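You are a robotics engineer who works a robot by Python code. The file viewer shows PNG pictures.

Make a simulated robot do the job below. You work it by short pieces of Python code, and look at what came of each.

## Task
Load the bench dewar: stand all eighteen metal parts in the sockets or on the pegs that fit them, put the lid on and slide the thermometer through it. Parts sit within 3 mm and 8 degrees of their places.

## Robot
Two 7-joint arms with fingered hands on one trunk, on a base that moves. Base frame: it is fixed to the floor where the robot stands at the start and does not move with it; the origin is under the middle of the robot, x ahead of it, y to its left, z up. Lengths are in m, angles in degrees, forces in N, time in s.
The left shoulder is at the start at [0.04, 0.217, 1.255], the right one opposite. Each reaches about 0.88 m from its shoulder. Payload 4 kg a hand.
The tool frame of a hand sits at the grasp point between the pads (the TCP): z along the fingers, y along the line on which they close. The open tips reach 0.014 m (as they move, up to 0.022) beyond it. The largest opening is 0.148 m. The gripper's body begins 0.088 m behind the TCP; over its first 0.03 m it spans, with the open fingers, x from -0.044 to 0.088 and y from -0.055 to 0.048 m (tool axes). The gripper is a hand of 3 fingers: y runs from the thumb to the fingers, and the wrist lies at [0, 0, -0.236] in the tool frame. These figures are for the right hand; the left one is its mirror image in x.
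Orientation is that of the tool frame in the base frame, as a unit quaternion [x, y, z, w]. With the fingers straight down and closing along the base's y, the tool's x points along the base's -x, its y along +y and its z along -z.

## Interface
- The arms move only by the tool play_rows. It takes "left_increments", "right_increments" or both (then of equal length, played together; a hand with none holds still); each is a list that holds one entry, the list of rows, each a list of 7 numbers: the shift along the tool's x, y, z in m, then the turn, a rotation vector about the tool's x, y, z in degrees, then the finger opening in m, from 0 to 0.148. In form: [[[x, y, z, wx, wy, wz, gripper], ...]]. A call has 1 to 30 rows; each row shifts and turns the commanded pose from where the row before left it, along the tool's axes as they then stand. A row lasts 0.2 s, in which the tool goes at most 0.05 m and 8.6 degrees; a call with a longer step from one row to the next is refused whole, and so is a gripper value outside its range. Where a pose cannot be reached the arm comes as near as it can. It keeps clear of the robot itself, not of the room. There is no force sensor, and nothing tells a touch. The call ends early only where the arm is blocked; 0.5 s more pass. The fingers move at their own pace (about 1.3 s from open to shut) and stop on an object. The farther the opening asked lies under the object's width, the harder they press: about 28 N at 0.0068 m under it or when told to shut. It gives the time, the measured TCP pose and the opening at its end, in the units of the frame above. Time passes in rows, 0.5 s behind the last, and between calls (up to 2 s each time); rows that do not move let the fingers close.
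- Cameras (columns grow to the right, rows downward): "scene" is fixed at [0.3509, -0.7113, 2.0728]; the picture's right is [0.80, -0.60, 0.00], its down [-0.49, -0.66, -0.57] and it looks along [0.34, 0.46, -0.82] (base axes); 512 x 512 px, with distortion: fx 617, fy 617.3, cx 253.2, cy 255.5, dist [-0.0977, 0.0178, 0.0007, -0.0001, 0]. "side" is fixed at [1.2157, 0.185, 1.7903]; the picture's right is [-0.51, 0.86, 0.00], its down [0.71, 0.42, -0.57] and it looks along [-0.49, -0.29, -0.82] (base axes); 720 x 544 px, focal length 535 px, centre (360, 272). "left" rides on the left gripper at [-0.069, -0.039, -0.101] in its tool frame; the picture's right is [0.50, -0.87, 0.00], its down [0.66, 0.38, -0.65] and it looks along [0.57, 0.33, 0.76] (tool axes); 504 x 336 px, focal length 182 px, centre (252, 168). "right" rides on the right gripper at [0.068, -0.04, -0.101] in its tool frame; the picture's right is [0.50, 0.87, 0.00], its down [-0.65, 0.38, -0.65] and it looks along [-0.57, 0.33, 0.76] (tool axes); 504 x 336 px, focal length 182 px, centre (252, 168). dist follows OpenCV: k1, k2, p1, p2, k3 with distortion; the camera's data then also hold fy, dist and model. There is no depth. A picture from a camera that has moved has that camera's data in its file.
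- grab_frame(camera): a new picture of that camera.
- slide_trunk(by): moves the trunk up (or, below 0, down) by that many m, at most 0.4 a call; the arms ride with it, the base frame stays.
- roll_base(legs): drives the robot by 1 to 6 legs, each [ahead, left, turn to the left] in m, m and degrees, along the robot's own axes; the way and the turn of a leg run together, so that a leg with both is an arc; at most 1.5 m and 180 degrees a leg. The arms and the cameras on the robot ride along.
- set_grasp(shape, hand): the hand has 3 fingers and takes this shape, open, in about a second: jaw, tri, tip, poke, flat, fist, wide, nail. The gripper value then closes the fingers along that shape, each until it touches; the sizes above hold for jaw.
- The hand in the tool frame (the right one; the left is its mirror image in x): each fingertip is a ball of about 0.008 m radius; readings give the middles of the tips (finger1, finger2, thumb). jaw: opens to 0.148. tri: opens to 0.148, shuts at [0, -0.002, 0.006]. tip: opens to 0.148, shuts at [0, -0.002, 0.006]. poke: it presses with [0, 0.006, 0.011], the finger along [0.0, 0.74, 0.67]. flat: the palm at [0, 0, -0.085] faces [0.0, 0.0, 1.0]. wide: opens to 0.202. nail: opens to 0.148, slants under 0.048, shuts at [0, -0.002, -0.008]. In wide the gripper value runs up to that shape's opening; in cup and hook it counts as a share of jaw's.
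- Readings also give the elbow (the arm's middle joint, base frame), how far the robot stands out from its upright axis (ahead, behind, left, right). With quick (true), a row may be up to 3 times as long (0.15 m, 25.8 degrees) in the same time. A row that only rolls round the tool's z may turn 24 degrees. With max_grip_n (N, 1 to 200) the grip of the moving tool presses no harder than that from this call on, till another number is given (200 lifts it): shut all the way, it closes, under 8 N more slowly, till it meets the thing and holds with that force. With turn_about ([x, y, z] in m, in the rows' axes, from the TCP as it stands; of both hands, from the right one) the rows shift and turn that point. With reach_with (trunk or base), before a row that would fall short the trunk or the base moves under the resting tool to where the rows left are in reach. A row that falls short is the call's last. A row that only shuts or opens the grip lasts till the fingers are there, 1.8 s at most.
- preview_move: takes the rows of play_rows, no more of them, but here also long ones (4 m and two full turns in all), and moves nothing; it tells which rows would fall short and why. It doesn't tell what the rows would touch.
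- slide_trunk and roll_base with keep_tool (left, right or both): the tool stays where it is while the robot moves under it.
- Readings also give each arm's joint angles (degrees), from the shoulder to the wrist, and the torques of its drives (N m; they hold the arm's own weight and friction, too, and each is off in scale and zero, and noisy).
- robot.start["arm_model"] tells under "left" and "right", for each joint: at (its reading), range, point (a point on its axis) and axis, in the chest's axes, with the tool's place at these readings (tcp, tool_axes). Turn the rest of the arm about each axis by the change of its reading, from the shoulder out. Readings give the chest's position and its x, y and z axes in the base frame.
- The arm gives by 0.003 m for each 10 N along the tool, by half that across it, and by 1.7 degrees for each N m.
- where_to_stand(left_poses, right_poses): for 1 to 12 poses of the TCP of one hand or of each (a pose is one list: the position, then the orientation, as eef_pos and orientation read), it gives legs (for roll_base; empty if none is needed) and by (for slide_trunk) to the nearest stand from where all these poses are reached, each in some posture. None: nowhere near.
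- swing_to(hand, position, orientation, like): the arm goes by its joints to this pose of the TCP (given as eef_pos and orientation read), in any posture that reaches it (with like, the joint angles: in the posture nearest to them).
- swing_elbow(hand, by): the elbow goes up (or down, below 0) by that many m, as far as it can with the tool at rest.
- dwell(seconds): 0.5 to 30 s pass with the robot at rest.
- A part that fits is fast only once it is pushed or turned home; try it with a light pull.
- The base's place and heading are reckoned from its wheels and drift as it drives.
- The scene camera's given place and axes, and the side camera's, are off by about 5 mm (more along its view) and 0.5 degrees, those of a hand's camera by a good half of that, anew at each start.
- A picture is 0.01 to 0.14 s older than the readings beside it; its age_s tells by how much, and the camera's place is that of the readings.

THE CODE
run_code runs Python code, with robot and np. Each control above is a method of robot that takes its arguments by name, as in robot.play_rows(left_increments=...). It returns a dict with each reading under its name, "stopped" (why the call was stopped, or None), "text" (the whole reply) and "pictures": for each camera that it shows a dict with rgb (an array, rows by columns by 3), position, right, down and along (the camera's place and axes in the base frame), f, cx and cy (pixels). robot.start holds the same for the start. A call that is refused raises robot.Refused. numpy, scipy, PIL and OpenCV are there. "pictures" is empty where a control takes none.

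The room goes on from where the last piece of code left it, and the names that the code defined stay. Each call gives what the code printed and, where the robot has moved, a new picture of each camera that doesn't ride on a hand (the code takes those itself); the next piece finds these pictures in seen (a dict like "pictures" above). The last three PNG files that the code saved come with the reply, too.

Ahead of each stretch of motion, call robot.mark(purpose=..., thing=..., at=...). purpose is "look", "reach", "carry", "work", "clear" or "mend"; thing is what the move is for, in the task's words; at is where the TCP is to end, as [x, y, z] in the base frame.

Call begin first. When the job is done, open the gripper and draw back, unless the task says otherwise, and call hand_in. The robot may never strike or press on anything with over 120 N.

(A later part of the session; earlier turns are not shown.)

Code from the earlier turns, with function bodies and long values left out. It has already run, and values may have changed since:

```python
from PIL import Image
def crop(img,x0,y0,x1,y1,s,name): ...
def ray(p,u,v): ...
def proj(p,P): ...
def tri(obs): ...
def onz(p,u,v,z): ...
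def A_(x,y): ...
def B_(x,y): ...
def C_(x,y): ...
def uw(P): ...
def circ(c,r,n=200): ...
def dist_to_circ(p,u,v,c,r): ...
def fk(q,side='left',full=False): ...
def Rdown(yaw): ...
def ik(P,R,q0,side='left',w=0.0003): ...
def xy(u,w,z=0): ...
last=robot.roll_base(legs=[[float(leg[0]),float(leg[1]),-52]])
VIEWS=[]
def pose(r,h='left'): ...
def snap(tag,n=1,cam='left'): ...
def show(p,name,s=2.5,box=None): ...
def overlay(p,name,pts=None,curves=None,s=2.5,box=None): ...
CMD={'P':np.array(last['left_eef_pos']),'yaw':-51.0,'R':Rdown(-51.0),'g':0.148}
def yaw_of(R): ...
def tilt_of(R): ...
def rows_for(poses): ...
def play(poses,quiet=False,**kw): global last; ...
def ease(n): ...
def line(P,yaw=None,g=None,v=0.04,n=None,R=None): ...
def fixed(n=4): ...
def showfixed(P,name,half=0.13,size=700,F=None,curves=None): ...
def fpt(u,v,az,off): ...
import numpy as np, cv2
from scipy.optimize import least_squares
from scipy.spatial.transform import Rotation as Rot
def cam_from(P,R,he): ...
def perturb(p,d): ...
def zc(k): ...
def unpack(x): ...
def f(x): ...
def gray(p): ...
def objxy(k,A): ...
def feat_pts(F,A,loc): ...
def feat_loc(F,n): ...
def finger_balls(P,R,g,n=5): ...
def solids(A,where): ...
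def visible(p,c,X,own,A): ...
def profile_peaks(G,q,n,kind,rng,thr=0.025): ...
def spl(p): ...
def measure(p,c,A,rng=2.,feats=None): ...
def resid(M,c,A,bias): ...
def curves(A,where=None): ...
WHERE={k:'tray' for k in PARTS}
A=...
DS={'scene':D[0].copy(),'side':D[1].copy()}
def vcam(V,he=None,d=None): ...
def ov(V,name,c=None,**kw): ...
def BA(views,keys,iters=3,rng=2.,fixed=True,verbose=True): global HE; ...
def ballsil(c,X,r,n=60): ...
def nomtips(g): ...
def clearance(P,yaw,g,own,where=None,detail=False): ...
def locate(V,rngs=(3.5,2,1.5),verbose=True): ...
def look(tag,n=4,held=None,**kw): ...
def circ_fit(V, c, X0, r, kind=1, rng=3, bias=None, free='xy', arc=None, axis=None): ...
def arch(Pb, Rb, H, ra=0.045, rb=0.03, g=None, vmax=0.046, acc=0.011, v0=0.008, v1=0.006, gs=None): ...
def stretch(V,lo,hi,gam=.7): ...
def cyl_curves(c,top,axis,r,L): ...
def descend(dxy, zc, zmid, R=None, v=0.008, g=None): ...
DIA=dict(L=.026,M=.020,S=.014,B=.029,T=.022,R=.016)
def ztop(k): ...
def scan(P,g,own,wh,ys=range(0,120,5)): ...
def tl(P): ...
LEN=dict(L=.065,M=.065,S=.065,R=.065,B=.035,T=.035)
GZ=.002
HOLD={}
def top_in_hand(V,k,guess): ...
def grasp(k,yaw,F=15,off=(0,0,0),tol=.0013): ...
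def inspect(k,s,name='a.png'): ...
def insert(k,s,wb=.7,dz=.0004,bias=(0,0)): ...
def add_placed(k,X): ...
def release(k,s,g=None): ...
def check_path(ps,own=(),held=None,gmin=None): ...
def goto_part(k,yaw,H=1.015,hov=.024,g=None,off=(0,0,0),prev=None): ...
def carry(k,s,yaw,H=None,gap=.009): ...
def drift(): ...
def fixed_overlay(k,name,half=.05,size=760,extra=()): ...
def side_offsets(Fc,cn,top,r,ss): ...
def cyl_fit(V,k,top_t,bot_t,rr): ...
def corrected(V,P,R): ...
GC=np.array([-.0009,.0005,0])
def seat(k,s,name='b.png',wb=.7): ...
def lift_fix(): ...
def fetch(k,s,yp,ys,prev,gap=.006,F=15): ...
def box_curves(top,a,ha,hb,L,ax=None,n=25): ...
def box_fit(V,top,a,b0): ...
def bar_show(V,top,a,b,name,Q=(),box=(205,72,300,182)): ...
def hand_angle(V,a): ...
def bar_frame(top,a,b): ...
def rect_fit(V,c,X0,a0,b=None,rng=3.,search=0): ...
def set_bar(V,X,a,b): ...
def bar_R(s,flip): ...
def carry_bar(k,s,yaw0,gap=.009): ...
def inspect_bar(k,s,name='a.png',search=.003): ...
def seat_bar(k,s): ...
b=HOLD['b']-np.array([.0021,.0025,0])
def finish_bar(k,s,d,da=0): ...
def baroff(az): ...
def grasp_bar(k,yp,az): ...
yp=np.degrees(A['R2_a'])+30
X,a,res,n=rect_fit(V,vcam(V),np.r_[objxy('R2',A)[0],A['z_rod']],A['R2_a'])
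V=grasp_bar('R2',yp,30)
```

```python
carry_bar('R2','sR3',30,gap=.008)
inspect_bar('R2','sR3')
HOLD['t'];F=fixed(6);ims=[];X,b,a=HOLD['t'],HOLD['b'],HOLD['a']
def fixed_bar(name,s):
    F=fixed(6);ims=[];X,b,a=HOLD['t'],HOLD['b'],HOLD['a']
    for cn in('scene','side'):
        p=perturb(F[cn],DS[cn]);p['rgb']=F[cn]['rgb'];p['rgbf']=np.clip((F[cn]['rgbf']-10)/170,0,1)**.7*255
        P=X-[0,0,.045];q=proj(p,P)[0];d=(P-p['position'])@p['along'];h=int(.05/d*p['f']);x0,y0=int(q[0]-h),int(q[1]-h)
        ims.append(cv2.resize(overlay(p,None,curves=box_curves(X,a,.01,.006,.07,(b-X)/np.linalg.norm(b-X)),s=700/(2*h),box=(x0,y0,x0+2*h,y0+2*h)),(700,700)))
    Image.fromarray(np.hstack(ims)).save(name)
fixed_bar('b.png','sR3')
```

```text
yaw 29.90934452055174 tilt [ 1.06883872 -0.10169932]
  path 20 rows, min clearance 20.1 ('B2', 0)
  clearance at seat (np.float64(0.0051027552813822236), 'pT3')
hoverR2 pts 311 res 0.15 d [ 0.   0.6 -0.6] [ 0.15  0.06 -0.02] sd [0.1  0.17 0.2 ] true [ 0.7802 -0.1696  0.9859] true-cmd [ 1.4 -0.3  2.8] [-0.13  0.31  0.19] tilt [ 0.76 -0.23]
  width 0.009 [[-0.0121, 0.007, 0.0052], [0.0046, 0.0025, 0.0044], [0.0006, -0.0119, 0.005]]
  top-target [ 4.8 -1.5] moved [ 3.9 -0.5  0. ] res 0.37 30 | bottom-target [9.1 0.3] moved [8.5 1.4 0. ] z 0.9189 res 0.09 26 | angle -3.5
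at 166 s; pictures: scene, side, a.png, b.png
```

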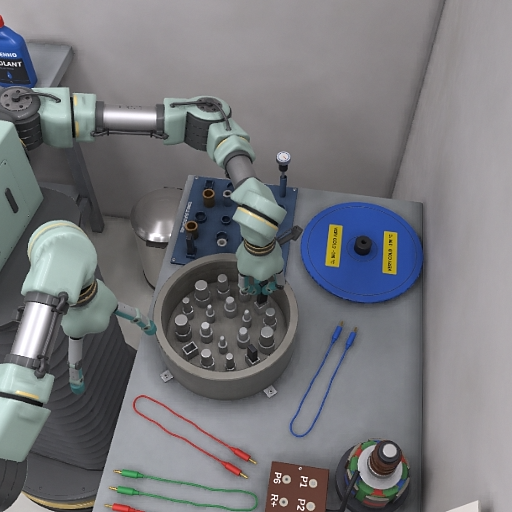

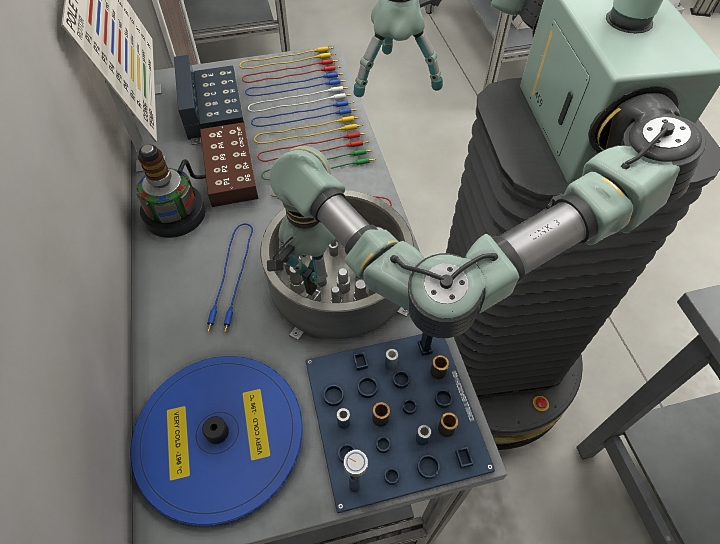

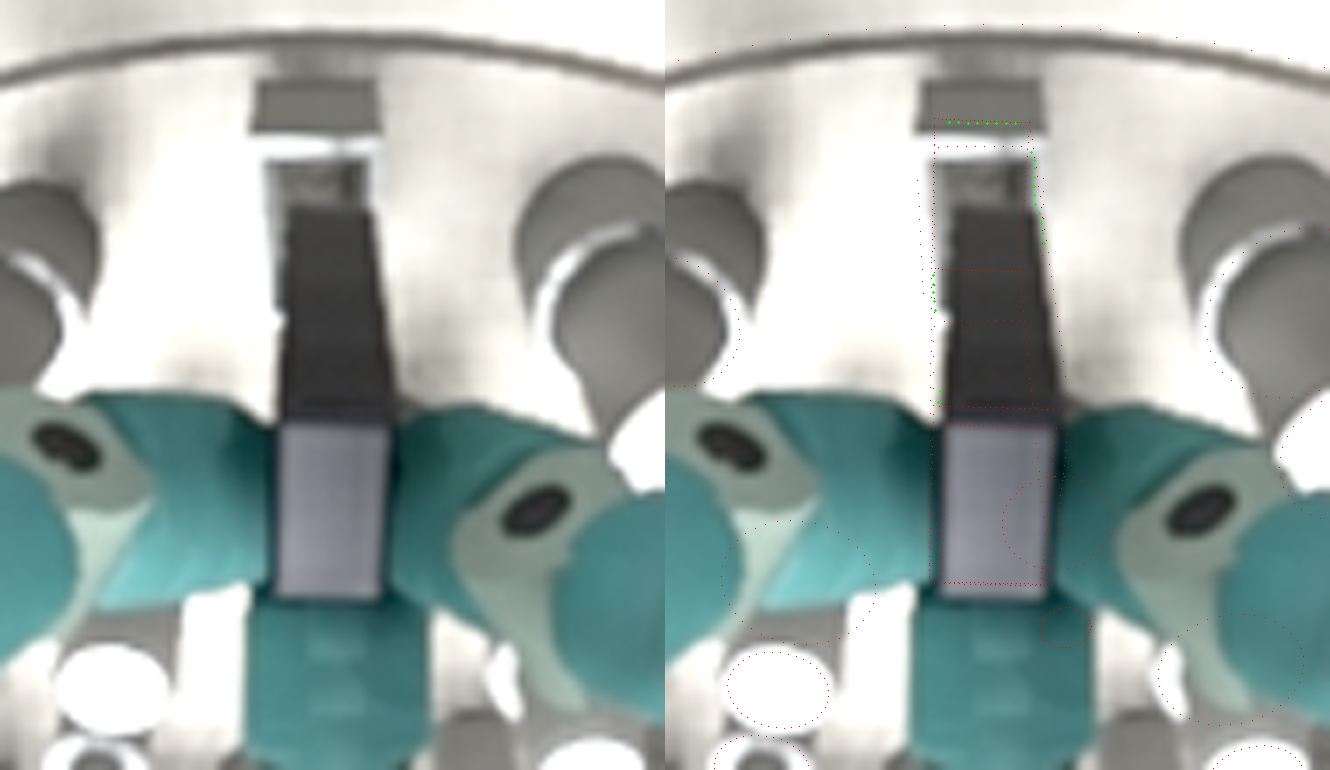

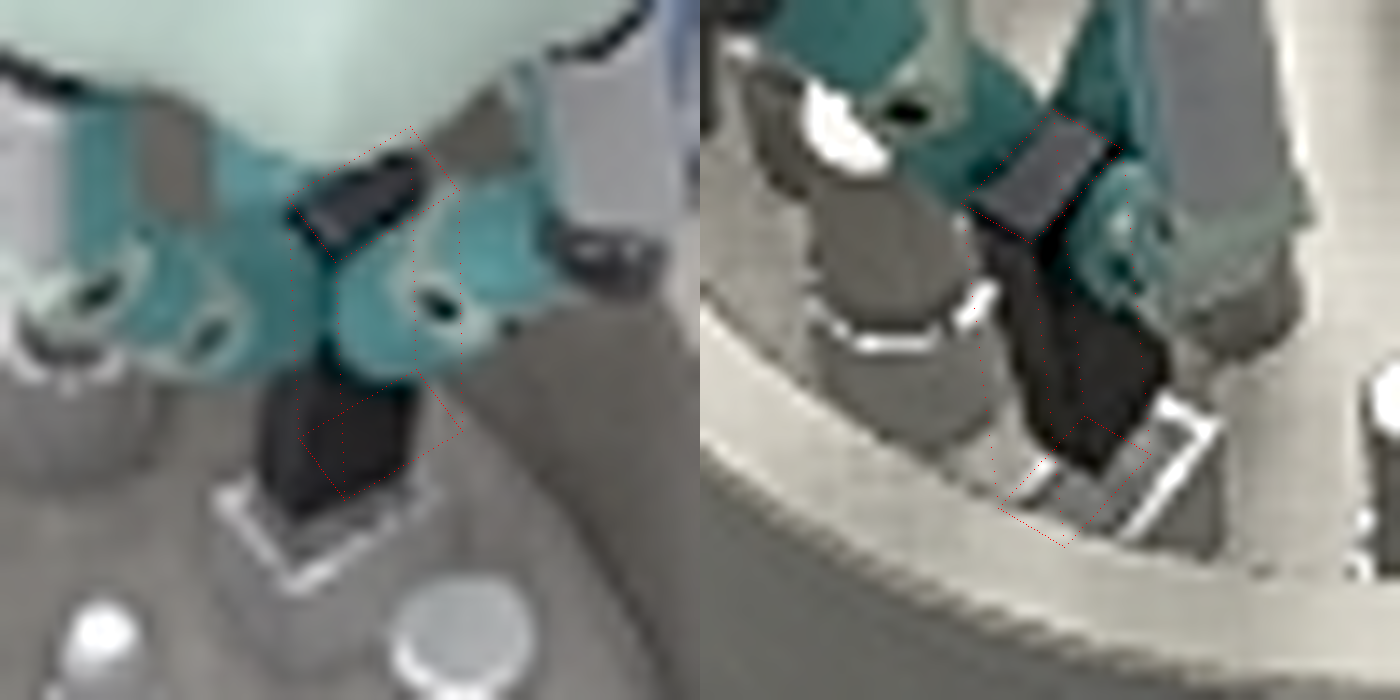

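```python
lib8=r'''
def box_edges(C,top,Rb):
    # sample points on silhouette edges of the bar seen from C: X, tangent, outward, polarity
    e1,e2,up=Rb.T;ax=-up;cs=[top+sa*.010*e1+sb*.006*e2 for sa,sb in[(1,1),(-1,1),(-1,-1),(1,-1)]];nf=[e2,-e1,-e2,e1];vis=[(C-cs[i])@nf[i]>0 for i in range(4)];X=[];T=[];N=[];K=[];L=.0688
    for i in range(4):
        p,q=cs[i],cs[(i+1)%4]
        if (C-cs[i])@nf[i]>.08*np.linalg.norm(C-cs[i]):
            for t in np.linspace(.15,.85,7):X.append(p+(q-p)*t+ax*L);T.append((q-p)/np.linalg.norm(q-p));N.append(ax);K.append(-1)
        if vis[i]!=vis[i-1]:
            for t in np.linspace(.45,.97,12):X.append(p+ax*L*t);T.append(ax);N.append(p-top);K.append(-1)
    loc,tg,nr=feat_loc(dict(d=[1,2]),28)
    for l,t,n in zip(loc,tg,nr):X.append(top+l[0]*A['Ra']*e1+l[1]*A['Rb']*e2);T.append(t[0]*e1+t[1]*e2);N.append(n[0]*e1+n[1]*e2);K.append(1)
    return np.array(X),np.array(T),np.array(N),np.array(K)
def box6(V,F,top,Rb,zsig=.002):
    cams=[(V,vcam(V),.25,.4)]+[(F[cn],perturb(F[cn],DS[cn]),.35,.2) for cn in F];B=finger_balls(V['Pt'],V['Rt'],.012);x=np.zeros(6)
    cur=lambda x:(top+x[:3],Rot.from_rotvec(x[3:]).as_matrix()@Rb)
    for it in range(3):
        t_,R_=cur(x);Ms=[]
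        for p,c,sg,bi in cams:
            X,T,N,K=box_edges(c['position'],t_,R_);q=proj(c,X);t=proj(c,X+1e-4*T)-q;t/=np.linalg.norm(t,axis=1)[:,None];n=np.stack([-t[:,1],t[:,0]],1);n*=np.sign(((proj(c,X+1e-3*N)-q)*n).sum(1))[:,None]
            s=np.zeros(len(X));w=s.copy();ok=np.zeros(len(X),bool)
            for kk in(1,-1):
                m=K==kk;s[m],w[m],ok[m]=profile_peaks(spl(p),q[m],n[m],kk,1.75 if it==0 else 1.25,thr=.012)
            Dn=c['position']-X;Dn/=np.linalg.norm(Dn,axis=1)[:,None]
            for bb in B:ok&=(np.linalg.norm(np.cross(bb[:3]-X,Dn),axis=1)>bb[3]+.001)|(((bb[:3]-X)*Dn).sum(1)<0)|((K==1)&(p is V))
            Ms.append((c,((X-t_)@R_)[ok],(q+s[:,None]*n)[ok],n[ok],K[ok]*bi,np.clip(w[ok]/.04,.3,1)/sg))
        def f(x):
            t_,R_=cur(x);return np.concatenate([(((proj(c,t_+l@R_.T)-Q)*n).sum(1)+bi)*w for c,l,Q,n,bi,w in Ms if len(l)]+[x/np.r_[.003,.003,zsig,.05,.05,.05]])
        r=least_squares(f,x,loss='cauchy',f_scale=1.2,x_scale=np.r_[[.001]*3,[.02]*3]);x=r.x
    print('  box6 pts',[len(m[1]) for m in Ms],'res',round(float(np.median(np.abs(r.fun))*1.48),2))
    return cur(x)
def report_bar(k,s,top,Rb,name='a.png'):
    V=VIEWS[-1];so,sa=objxy(s,A);b=top-.07*Rb[:,2];a=np.arctan2(Rb[1,0],Rb[0,0]);da=(np.degrees(a-sa)+90)%180-90
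    print('  top-target',((top[:2]-so)*1e3).round(1),'bottom-target',((b[:2]-so)*1e3).round(1),'z',b[2].round(4),'angle',round(da,1),'top in hand',(V['Rt'].T@(top-V['Pt'])*1e3).round(1))
    set_bar(V,top,a,b);HOLD.update(t=top,b=b,da=da,a=a);bar_show(V,top,a,b,name)
'''
exec(lib8)
V=look('hoverR2b',n=8,held=(.018,.07));F=fixed(8);c=vcam(V)
px=np.array([(279,424),(389,426),(384,598),(276,598),(289,210),(373,210)]);px=(px+.5)/7-.5+[205,72]
loc=np.array([(.0088,.0048,0),(.0088,-.0048,0),(-.0088,-.0048,0),(-.0088,.0048,0),(.010,.0057,-.0688),(.010,-.0057,-.0688)])
t0=np.r_[objxy('sR3',A)[0],.9888]
r=least_squares(lambda x:np.r_[(proj(c,t0+x[:3]+loc@Rot.from_rotvec(x[3:]).as_matrix().T)-px).ravel()/.4,x[2]/.002],np.zeros(6),x_scale=.001)
print(r.x*1e3,r.fun.round(1))
top,Rb=box6(V,F,t0+r.x[:3],Rot.from_rotvec(r.x[3:]).as_matrix())
report_bar('R2','sR3',top,Rb);fixed_bar('b.png','sR3')
```

```text
hoverR2b pts 304 res 0.14 d [ 0.   0.6 -0.6] [ 0.14  0.06 -0.02] sd [0.1  0.17 0.2 ] true [ 0.7802 -0.1696  0.9859] true-cmd [ 1.4 -0.3  2.8] [-0.13  0.31  0.19] tilt [ 0.76 -0.23]
[  4.97015984  -1.58856841   1.38983903  -4.64706295 106.59644085
 -19.41133842] [-0.   0.  -0.2 -0.1 -1.2  0.3  1.4 -0.2 -0.4 -0.2  0.4  0.3  0.7]
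  box6 pts [51, 34, 59] res 0.64
  top-target [ 4.2 -1.8] bottom-target [-1.7 -1.6] z 0.9195 angle -1.6 top in hand [-10.1  -5.8  -3.3]
at 166 s; pictures: a.png, b.png
```

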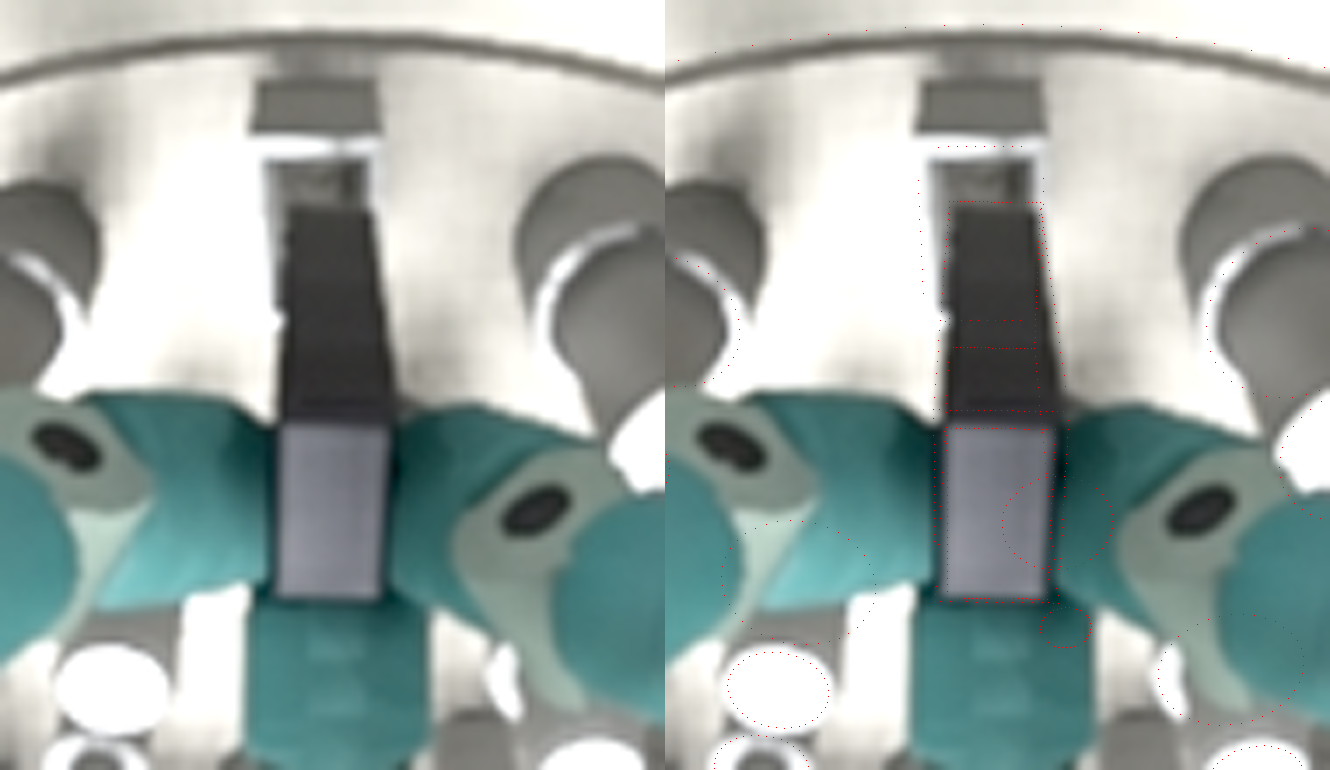

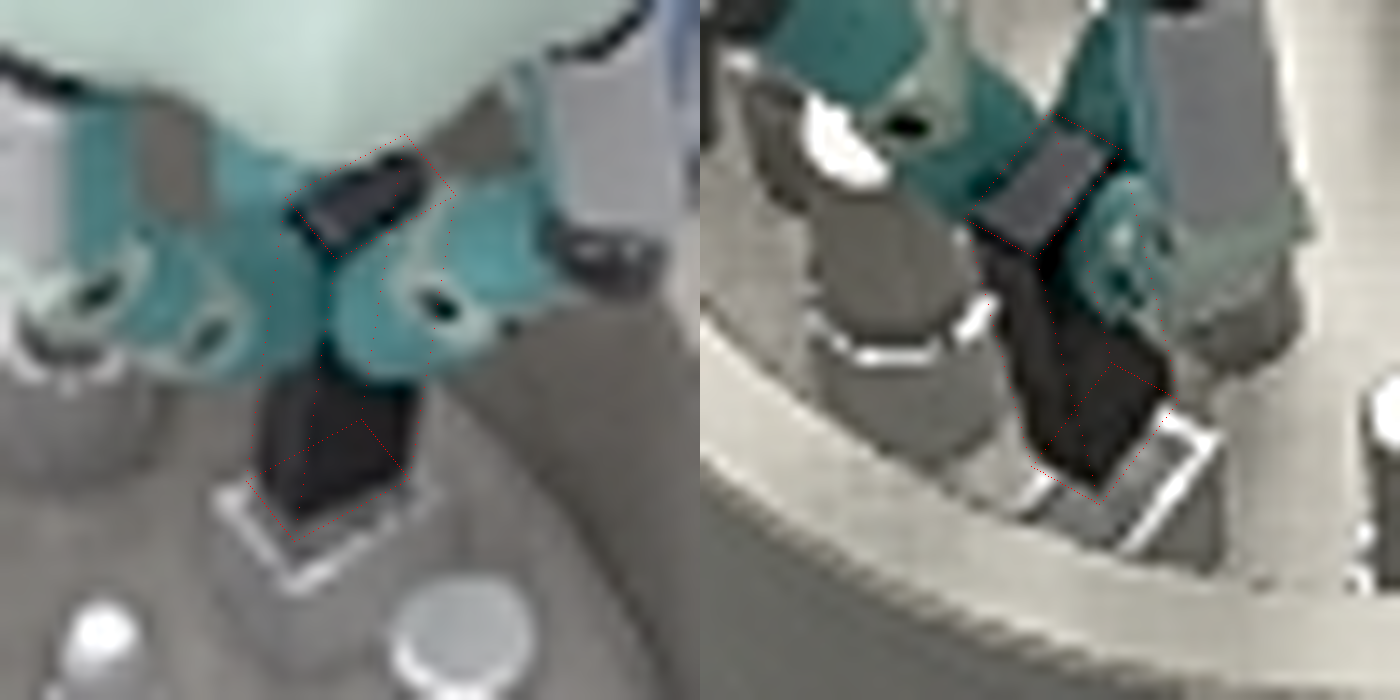

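```python
def right_bar(k,s,gap=.0035,n=3):
    V=VIEWS[-1];so,sa=objxy(s,A)
    R=min((bar_R(s,f) for f in(0,1)),key=lambda R:Rot.from_matrix(R@V['Rt'].T).magnitude())
    P=np.r_[so,A['z_sock']+gap]-R@HOLD['bot0'];o=V['Pt']-V['cmdP'];o[:2]-=.5*drift()
    play(line(P-o,R=V['cmdR']@V['Rt'].T@R,n=n),quiet=True)
    V=look('rim'+k,n=8,held=(.018,.07));top=V['Pt']+V['Rt']@HOLD['top'];Rb=V['Rt']@HOLD['Rb']
    print('  predicted top',((top[:2]-so)*1e3).round(1),'bottom',(((top-.07*Rb[:,2])[:2]-so)*1e3).round(1),last['left_fingertips'])
    return top,Rb
top,Rb=right_bar('R2','sR3')
top2,Rb2=box6(VIEWS[-1],fixed(8),top,Rb,zsig=.001)
report_bar('R2','sR3',top2,Rb2);fixed_bar('b.png','sR3')
```

```text
rimR2 pts 300 res 0.12 d [ 0.2  0.1 -0.7] [-0.   -0.03  0.07] sd [0.1  0.15 0.17] true [ 0.7768 -0.1677  0.9791] true-cmd [1.5 0.5 2.3] [0.   0.22 0.06] tilt [ 5.65 -0.08]
  predicted top [0.4 0.4] bottom [0.5 0.6] [[-0.0121, 0.007, 0.0052], [0.0046, 0.0025, 0.0044], [0.0006, -0.0119, 0.005]]
  box6 pts [51, 31, 60] res 1.06
  top-target [-0.4  0.3] bottom-target [2.6 1.9] z 0.9117 angle -1.3 top in hand [-9.2 -5.3 -1.5]
at 167 s; pictures: scene, side, a.png, b.png
```

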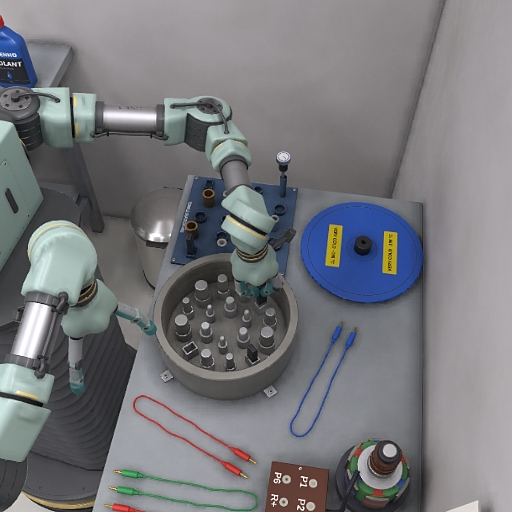

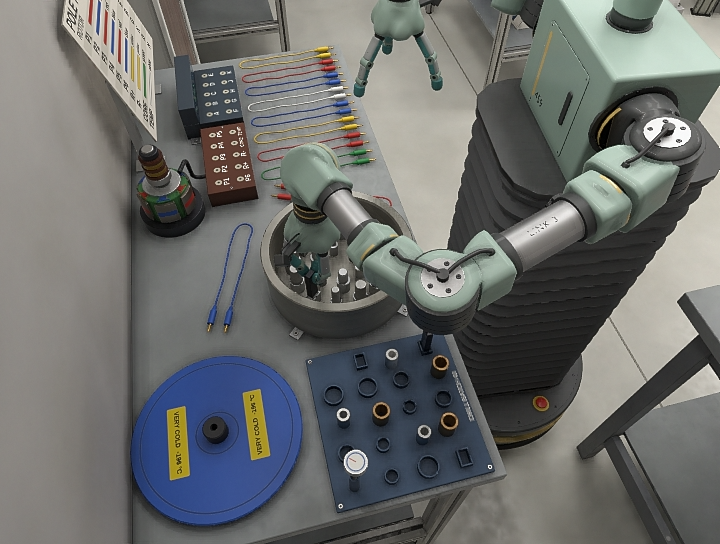

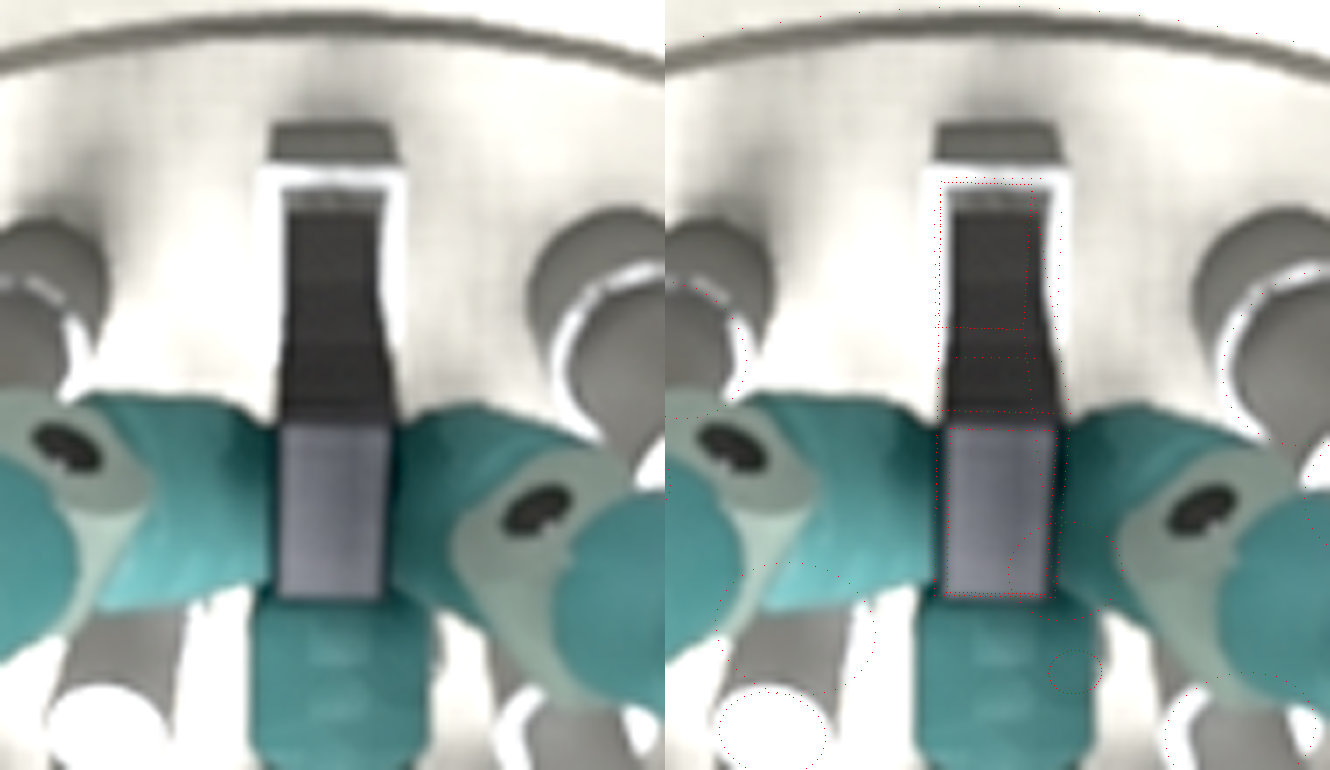

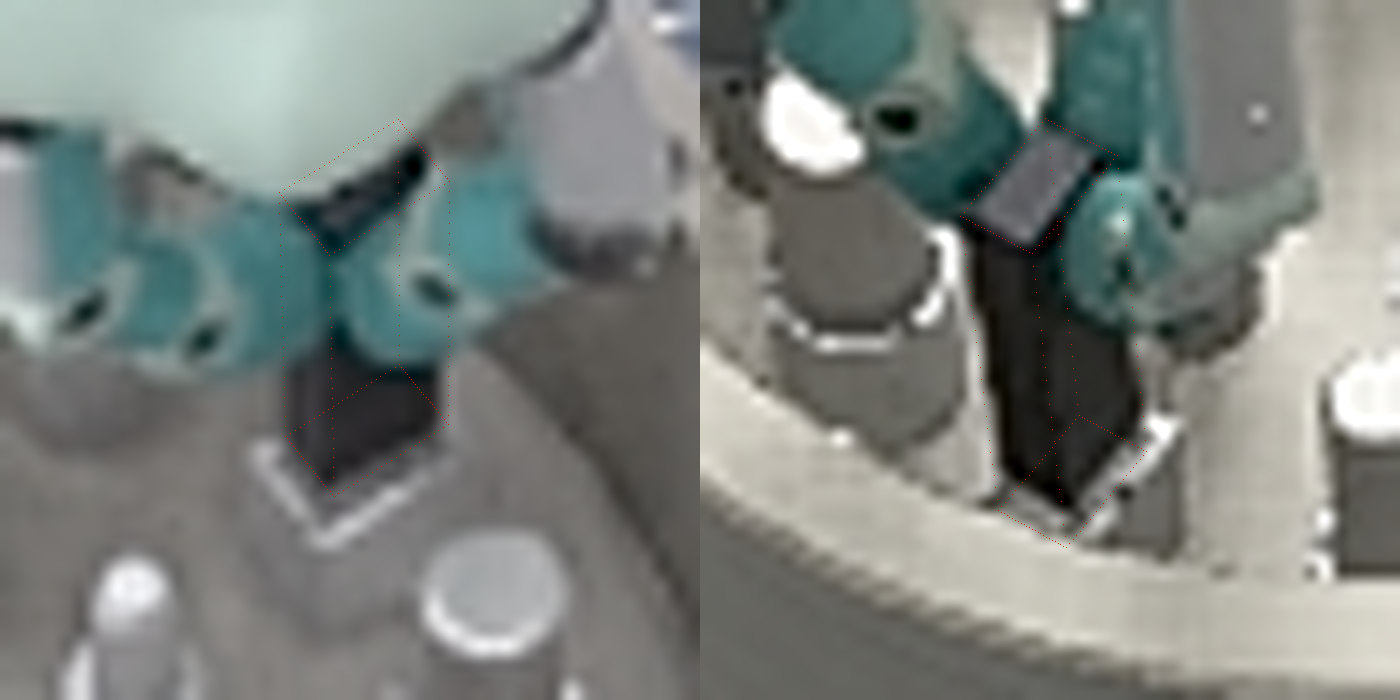

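```python
report_bar('R2','sR3',top,Rb)
finish_bar('R2','sR3',np.array([-.0002,-.0004]),da=0)
```

```text
top-target [0.4 0.4] bottom-target [0.5 0.6] z 0.9135 angle -0.1 top in hand [-10.1  -5.8  -3.3]
inR2 pts 232 res 0.11 d [0.2 0.6 0.4] [ 0.06 -0.01 -0.02] sd [0.08 0.11 0.16] true [ 0.7763 -0.1679  0.9459] true-cmd [1.2 0.7 2.4] [0.06 0.24 0.08] tilt [ 5.63 -0.02]
  in: top-target [0.1 0.3] z 0.9503 moved in hand [0.1 0.1 0. ] res 0.44 40 angle 0.8
relR2 pts 253 res 0.13 d [-0.5 -0.8  0.2] [ 0.02 -0.02 -0.03] sd [0.08 0.11 0.15] true [ 0.7763 -0.1681  0.9453] true-cmd [1.2 0.5 1.8] [0.02 0.23 0.07] tilt [ 5.64 -0.06]
RELEASED R2 [-0.7  0.7] res 0.15 31 angle -0.0 [[-0.0159, 0.0083, 0.0056], [0.0161, 0.0083, 0.0044], [0.0001, -0.0191, 0.0046]]
at 170 s; pictures: scene, side, a.png, b.png
```

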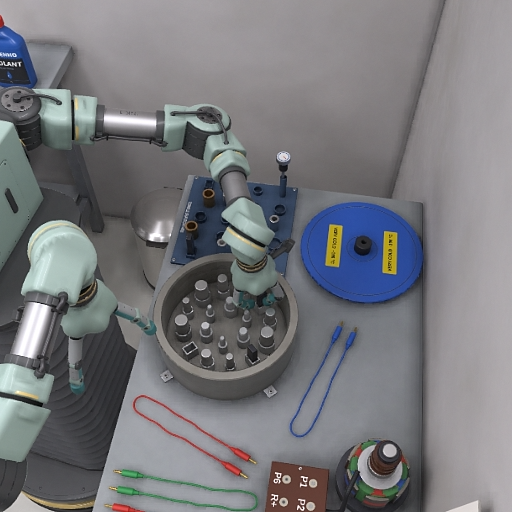

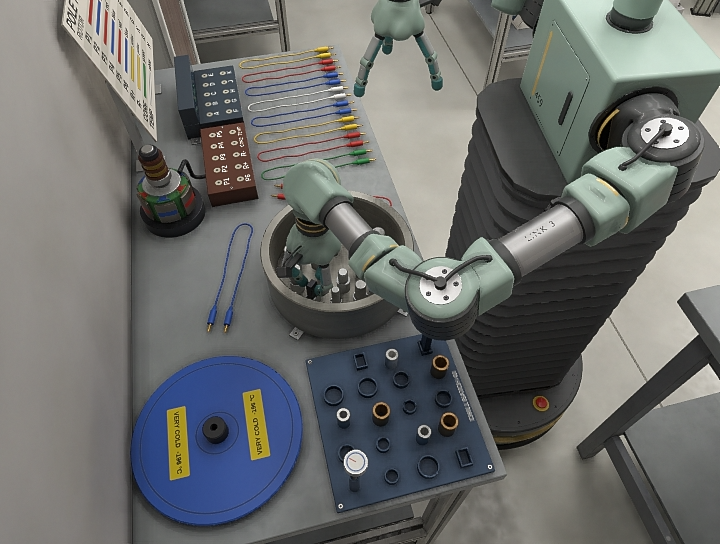

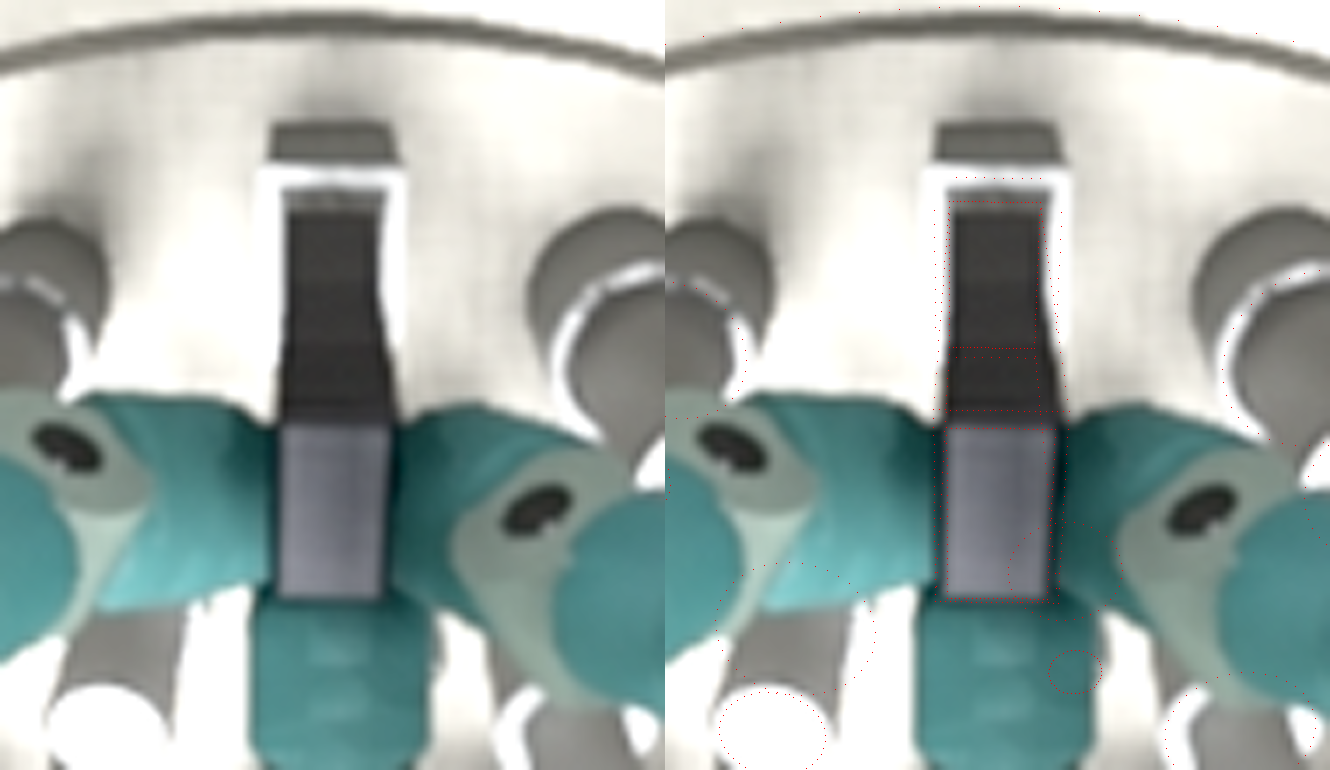

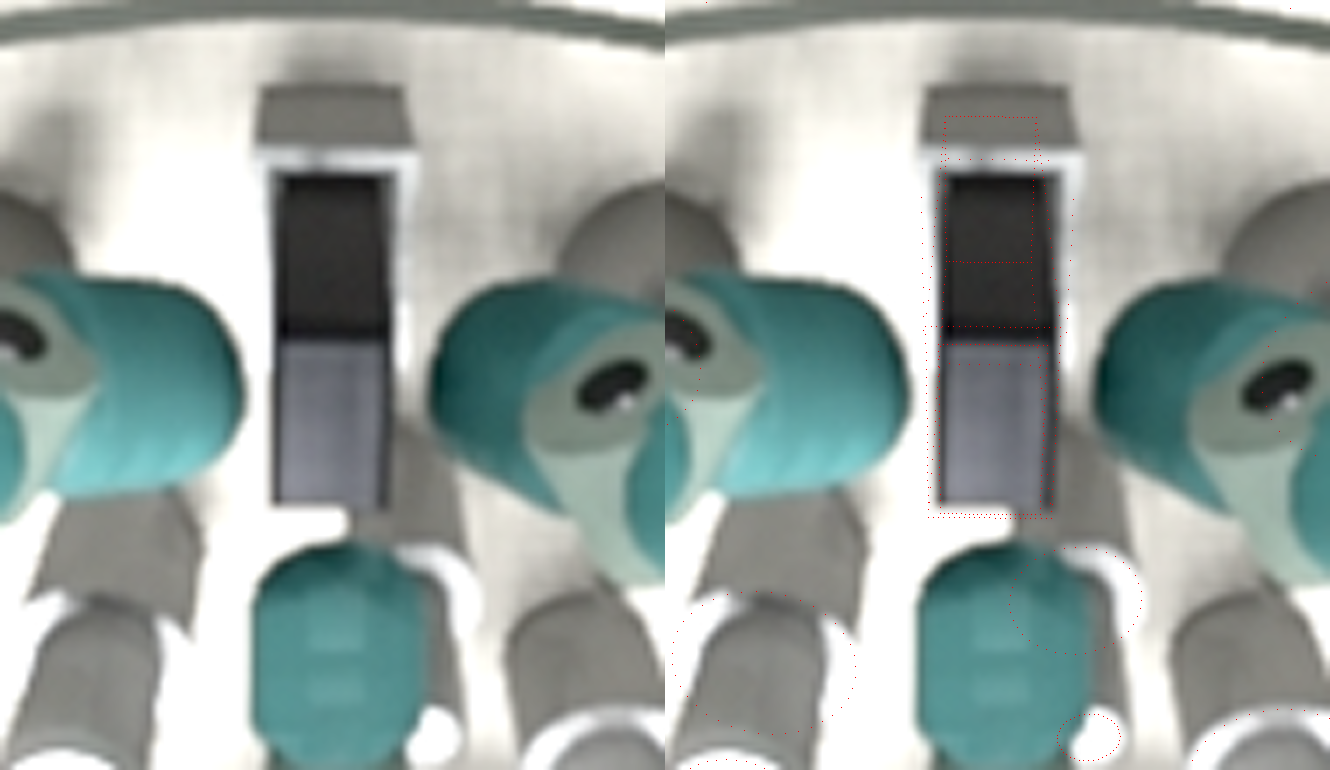

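```python
def grasp(k,yaw,F=15,off=(0,0,0),tol=.0015,gc=0.0):
    V=VIEWS[-1];R=Rdown(yaw);top=np.r_[objxy(k,A)[0],ztop(k)]
    if k[0]!='R':
        X=circ_fit(V,vcam(V),top,A['r'+k[0]]);print('top seen - model',((X[0]-top)*1e3).round(1),X[1:]);
        assert np.linalg.norm(X[0]-top)<.002;top=X[0]
    tgt=top-R@(GC+off)-[0,0,GZ]
    Pc,Rc=corrected(V,tgt,R);Rc=Rot.from_rotvec(.7*Rot.from_matrix(Rc@CMD['R'].T).as_rotvec()).as_matrix()@CMD['R']
    P0_=CMD['P'].copy()
    play([(np.r_[Pc[:2],P0_[2]+(Pc[2]-P0_[2])*t],Rc,CMD['g']) for t in(.2,.55,.85,1)],quiet=True)
    V=look('at'+k);e=V['Pt']-tgt;print('  grasp error mm',(e*1e3).round(1))
    if np.linalg.norm(e[:2])>tol:
        play([(CMD['P']-e,CMD['R'],CMD['g'])],quiet=True);V=look('at2'+k);e=V['Pt']-tgt;print('  grasp error mm',(e*1e3).round(1))
    assert np.linalg.norm(e)<.0028
    play([(CMD['P'],CMD['R'],gc)],quiet=True,max_grip_n=F)
    WHERE[k]='hand';V=look('closed'+k,n=6,held=(DIA[k[0]]/2,LEN[k[0]]))
    HOLD.clear();HOLD.update(k=k,bot0=V['Rt'].T@(top-[0,0,LEN[k[0]]]-V['Pt']),top=V['Rt'].T@(top-V['Pt']),w=last['left_grip_width'])
    if k[0]!='R':HOLD['top'],X=top_in_hand(V,k,HOLD['top'])
    print('  width',last['left_grip_width'],'top in hand',(HOLD['top']*1e3).round(1),'bottom',(HOLD['bot0']*1e3).round(1),'tips',last['left_fingertips'])
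    return V
def baroff(az):return np.array([.0009,-.0002,0])-.0055*np.array([np.cos(np.radians(az)),np.sin(np.radians(az)),0])
k='R1';yp=np.degrees(A['R1_a'])-30
V=goto_part(k,yp,prev='R2',g=.028,off=baroff(150))
V=grasp(k,yp,F=12,off=baroff(150),gc=.006);b=np.r_[objxy(k,A)[0],.8584]
X,a,res,n=rect_fit(V,vcam(V),np.r_[objxy(k,A)[0],.9284],A[k+'_a'],b=b,search=.005)
print('  bar top shift',((X-b)*1e3).round(1),'turned by',round(np.degrees(a-A[k+'_a']),1),'res',round(res,2),n)
set_bar(V,X,.7*A[k+'_a']+.3*a,b);bar_show(V,X,a,b,'c.png',box=(205,85,300,195))
```

```text
path 14 rows, min clearance 3.5 ('pT3', 0)
overR1 pts 406 res 0.17 d [-0.8  0.1  0.6] [-0.05  0.02  0.03] sd [0.08 0.07 0.09] true [0.7532 0.0687 0.9513] true-cmd [-0.2  1.4  1.8] [ 0.08 -0.08  0.05] tilt [0.08 0.08]
atR1 pts 291 res 0.21 d [-0.1 -0.6  0.2] [-0.02  0.07  0.03] sd [0.05 0.05 0.08] true [0.754  0.0679 0.9258] true-cmd [0.2 0.7 2.2] [ 0.16 -0.08  0.08] tilt [0.02 0.11]
  grasp error mm [-0.1 -0.3  0. ]
closedR1 pts 278 res 0.21 d [-0.1 -0.6  0.2] [-0.02  0.08 -0.06] sd [0.05 0.06 0.07] true [0.7542 0.068  0.9255] true-cmd [0.4 0.9 1.9] [ 0.17 -0.07  0.1 ] tilt [0.01 0.11]
  width 0.0139 top in hand [ 4.8 -2.3 -2.3] bottom [ 4.9 -2.4 67.7] tips [[-0.0095, 0.0055, 0.0043], [0.0107, 0.0072, 0.0048], [-0.0005, -0.0134, 0.0049]]
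  bar top shift [-0.4 -0.7 70. ] turned by -3.5 res 0.22 29
at 177 s; pictures: scene, side, c.png
```

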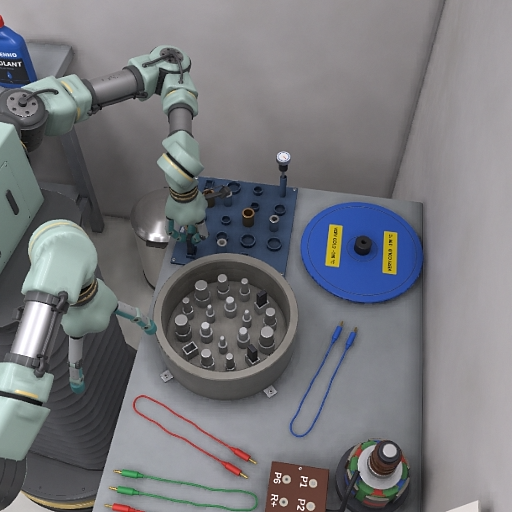

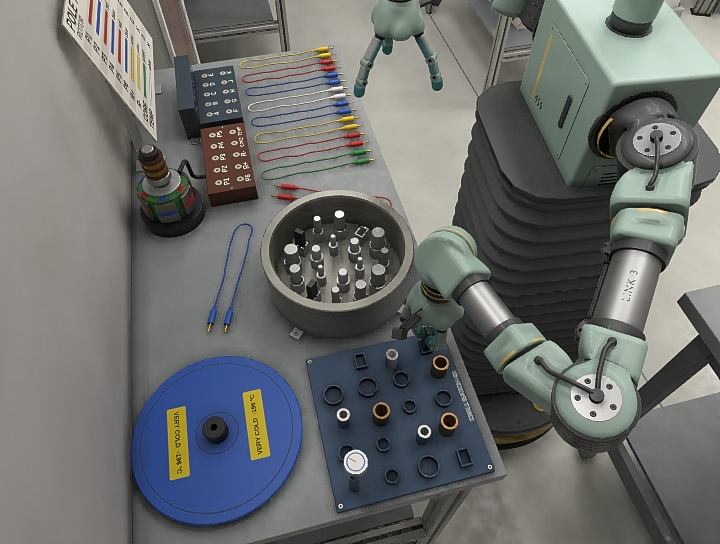

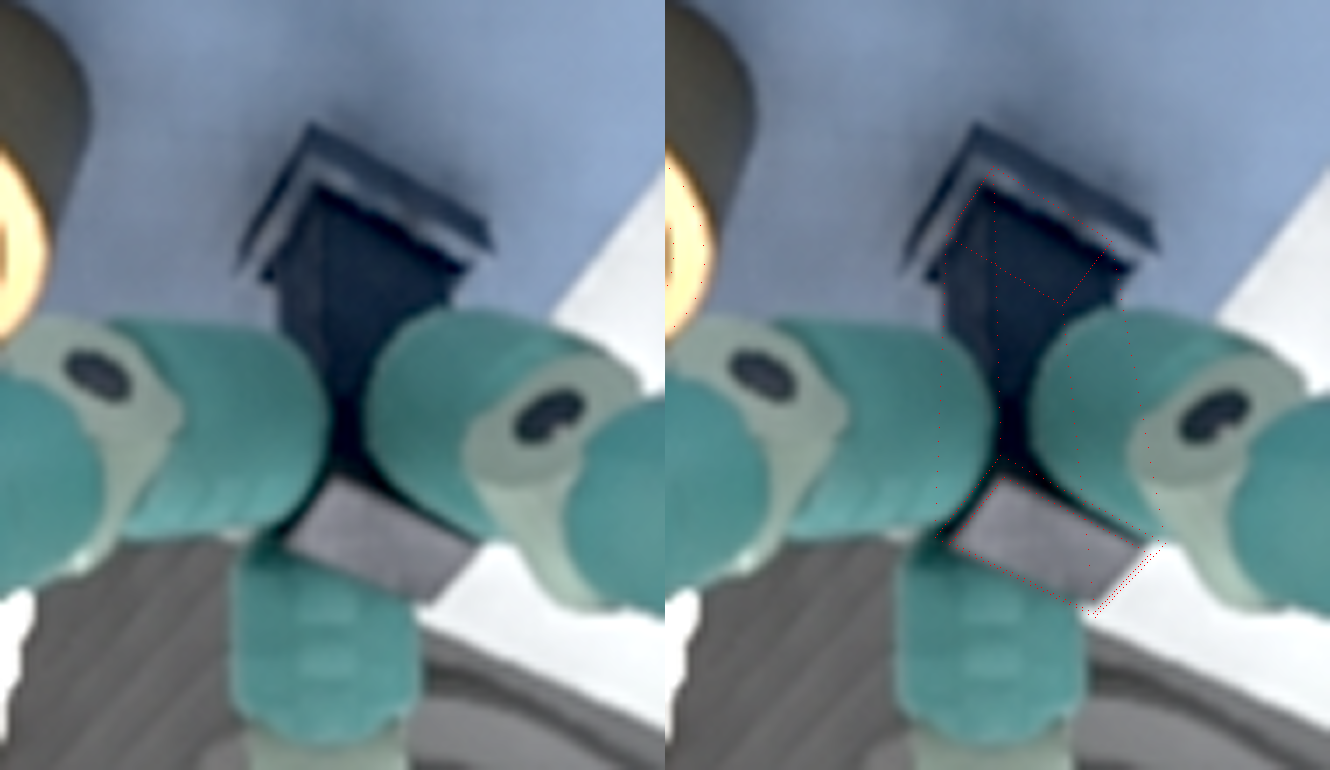

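```python
carry_bar('R1','sR1',-30,gap=.009)
inspect_bar('R1','sR1',search=.002)
V=VIEWS[-1];top,Rb=box6(V,fixed(8),HOLD['t'],V['Rt']@HOLD['Rb'])
report_bar('R1','sR1',top,Rb);fixed_bar('b.png','sR1')
```

```text
yaw -28.51631618718765 tilt [-0.52276553 -0.08514412]
  path 17 rows, min clearance 20.5 ('B1', 0)
  clearance at seat (np.float64(0.00334363376586202), 'pB2')
hoverR1 pts 375 res 0.13 d [0.7 0.  0.9] [-0.09 -0.08 -0.05] sd [0.1  0.09 0.18] true [ 0.6084 -0.1685  0.9855] true-cmd [1.  1.3 1.2] [-0.05  0.12 -0.03] tilt [-0.65 -0.14]
  width 0.0131 [[-0.0072, 0.004, 0.0047], [0.01, 0.0056, 0.0049], [-0.0005, -0.0134, 0.0049]]
  top-target [-1.1 -1.1] moved [-1.6 -1.7  0. ] res 0.34 38 | bottom-target [3.4 1. ] moved [3.  0.5 0. ] z 0.9185 res 0.21 34 | angle 3.0
  box6 pts [51, 12, 33] res 0.81
  top-target [-0.8 -2.4] bottom-target [3.8 0.6] z 0.9197 angle 1.6 top in hand [ 5.2 -6.  -3.9]
at 182 s; pictures: scene, side, a.png, b.png
```

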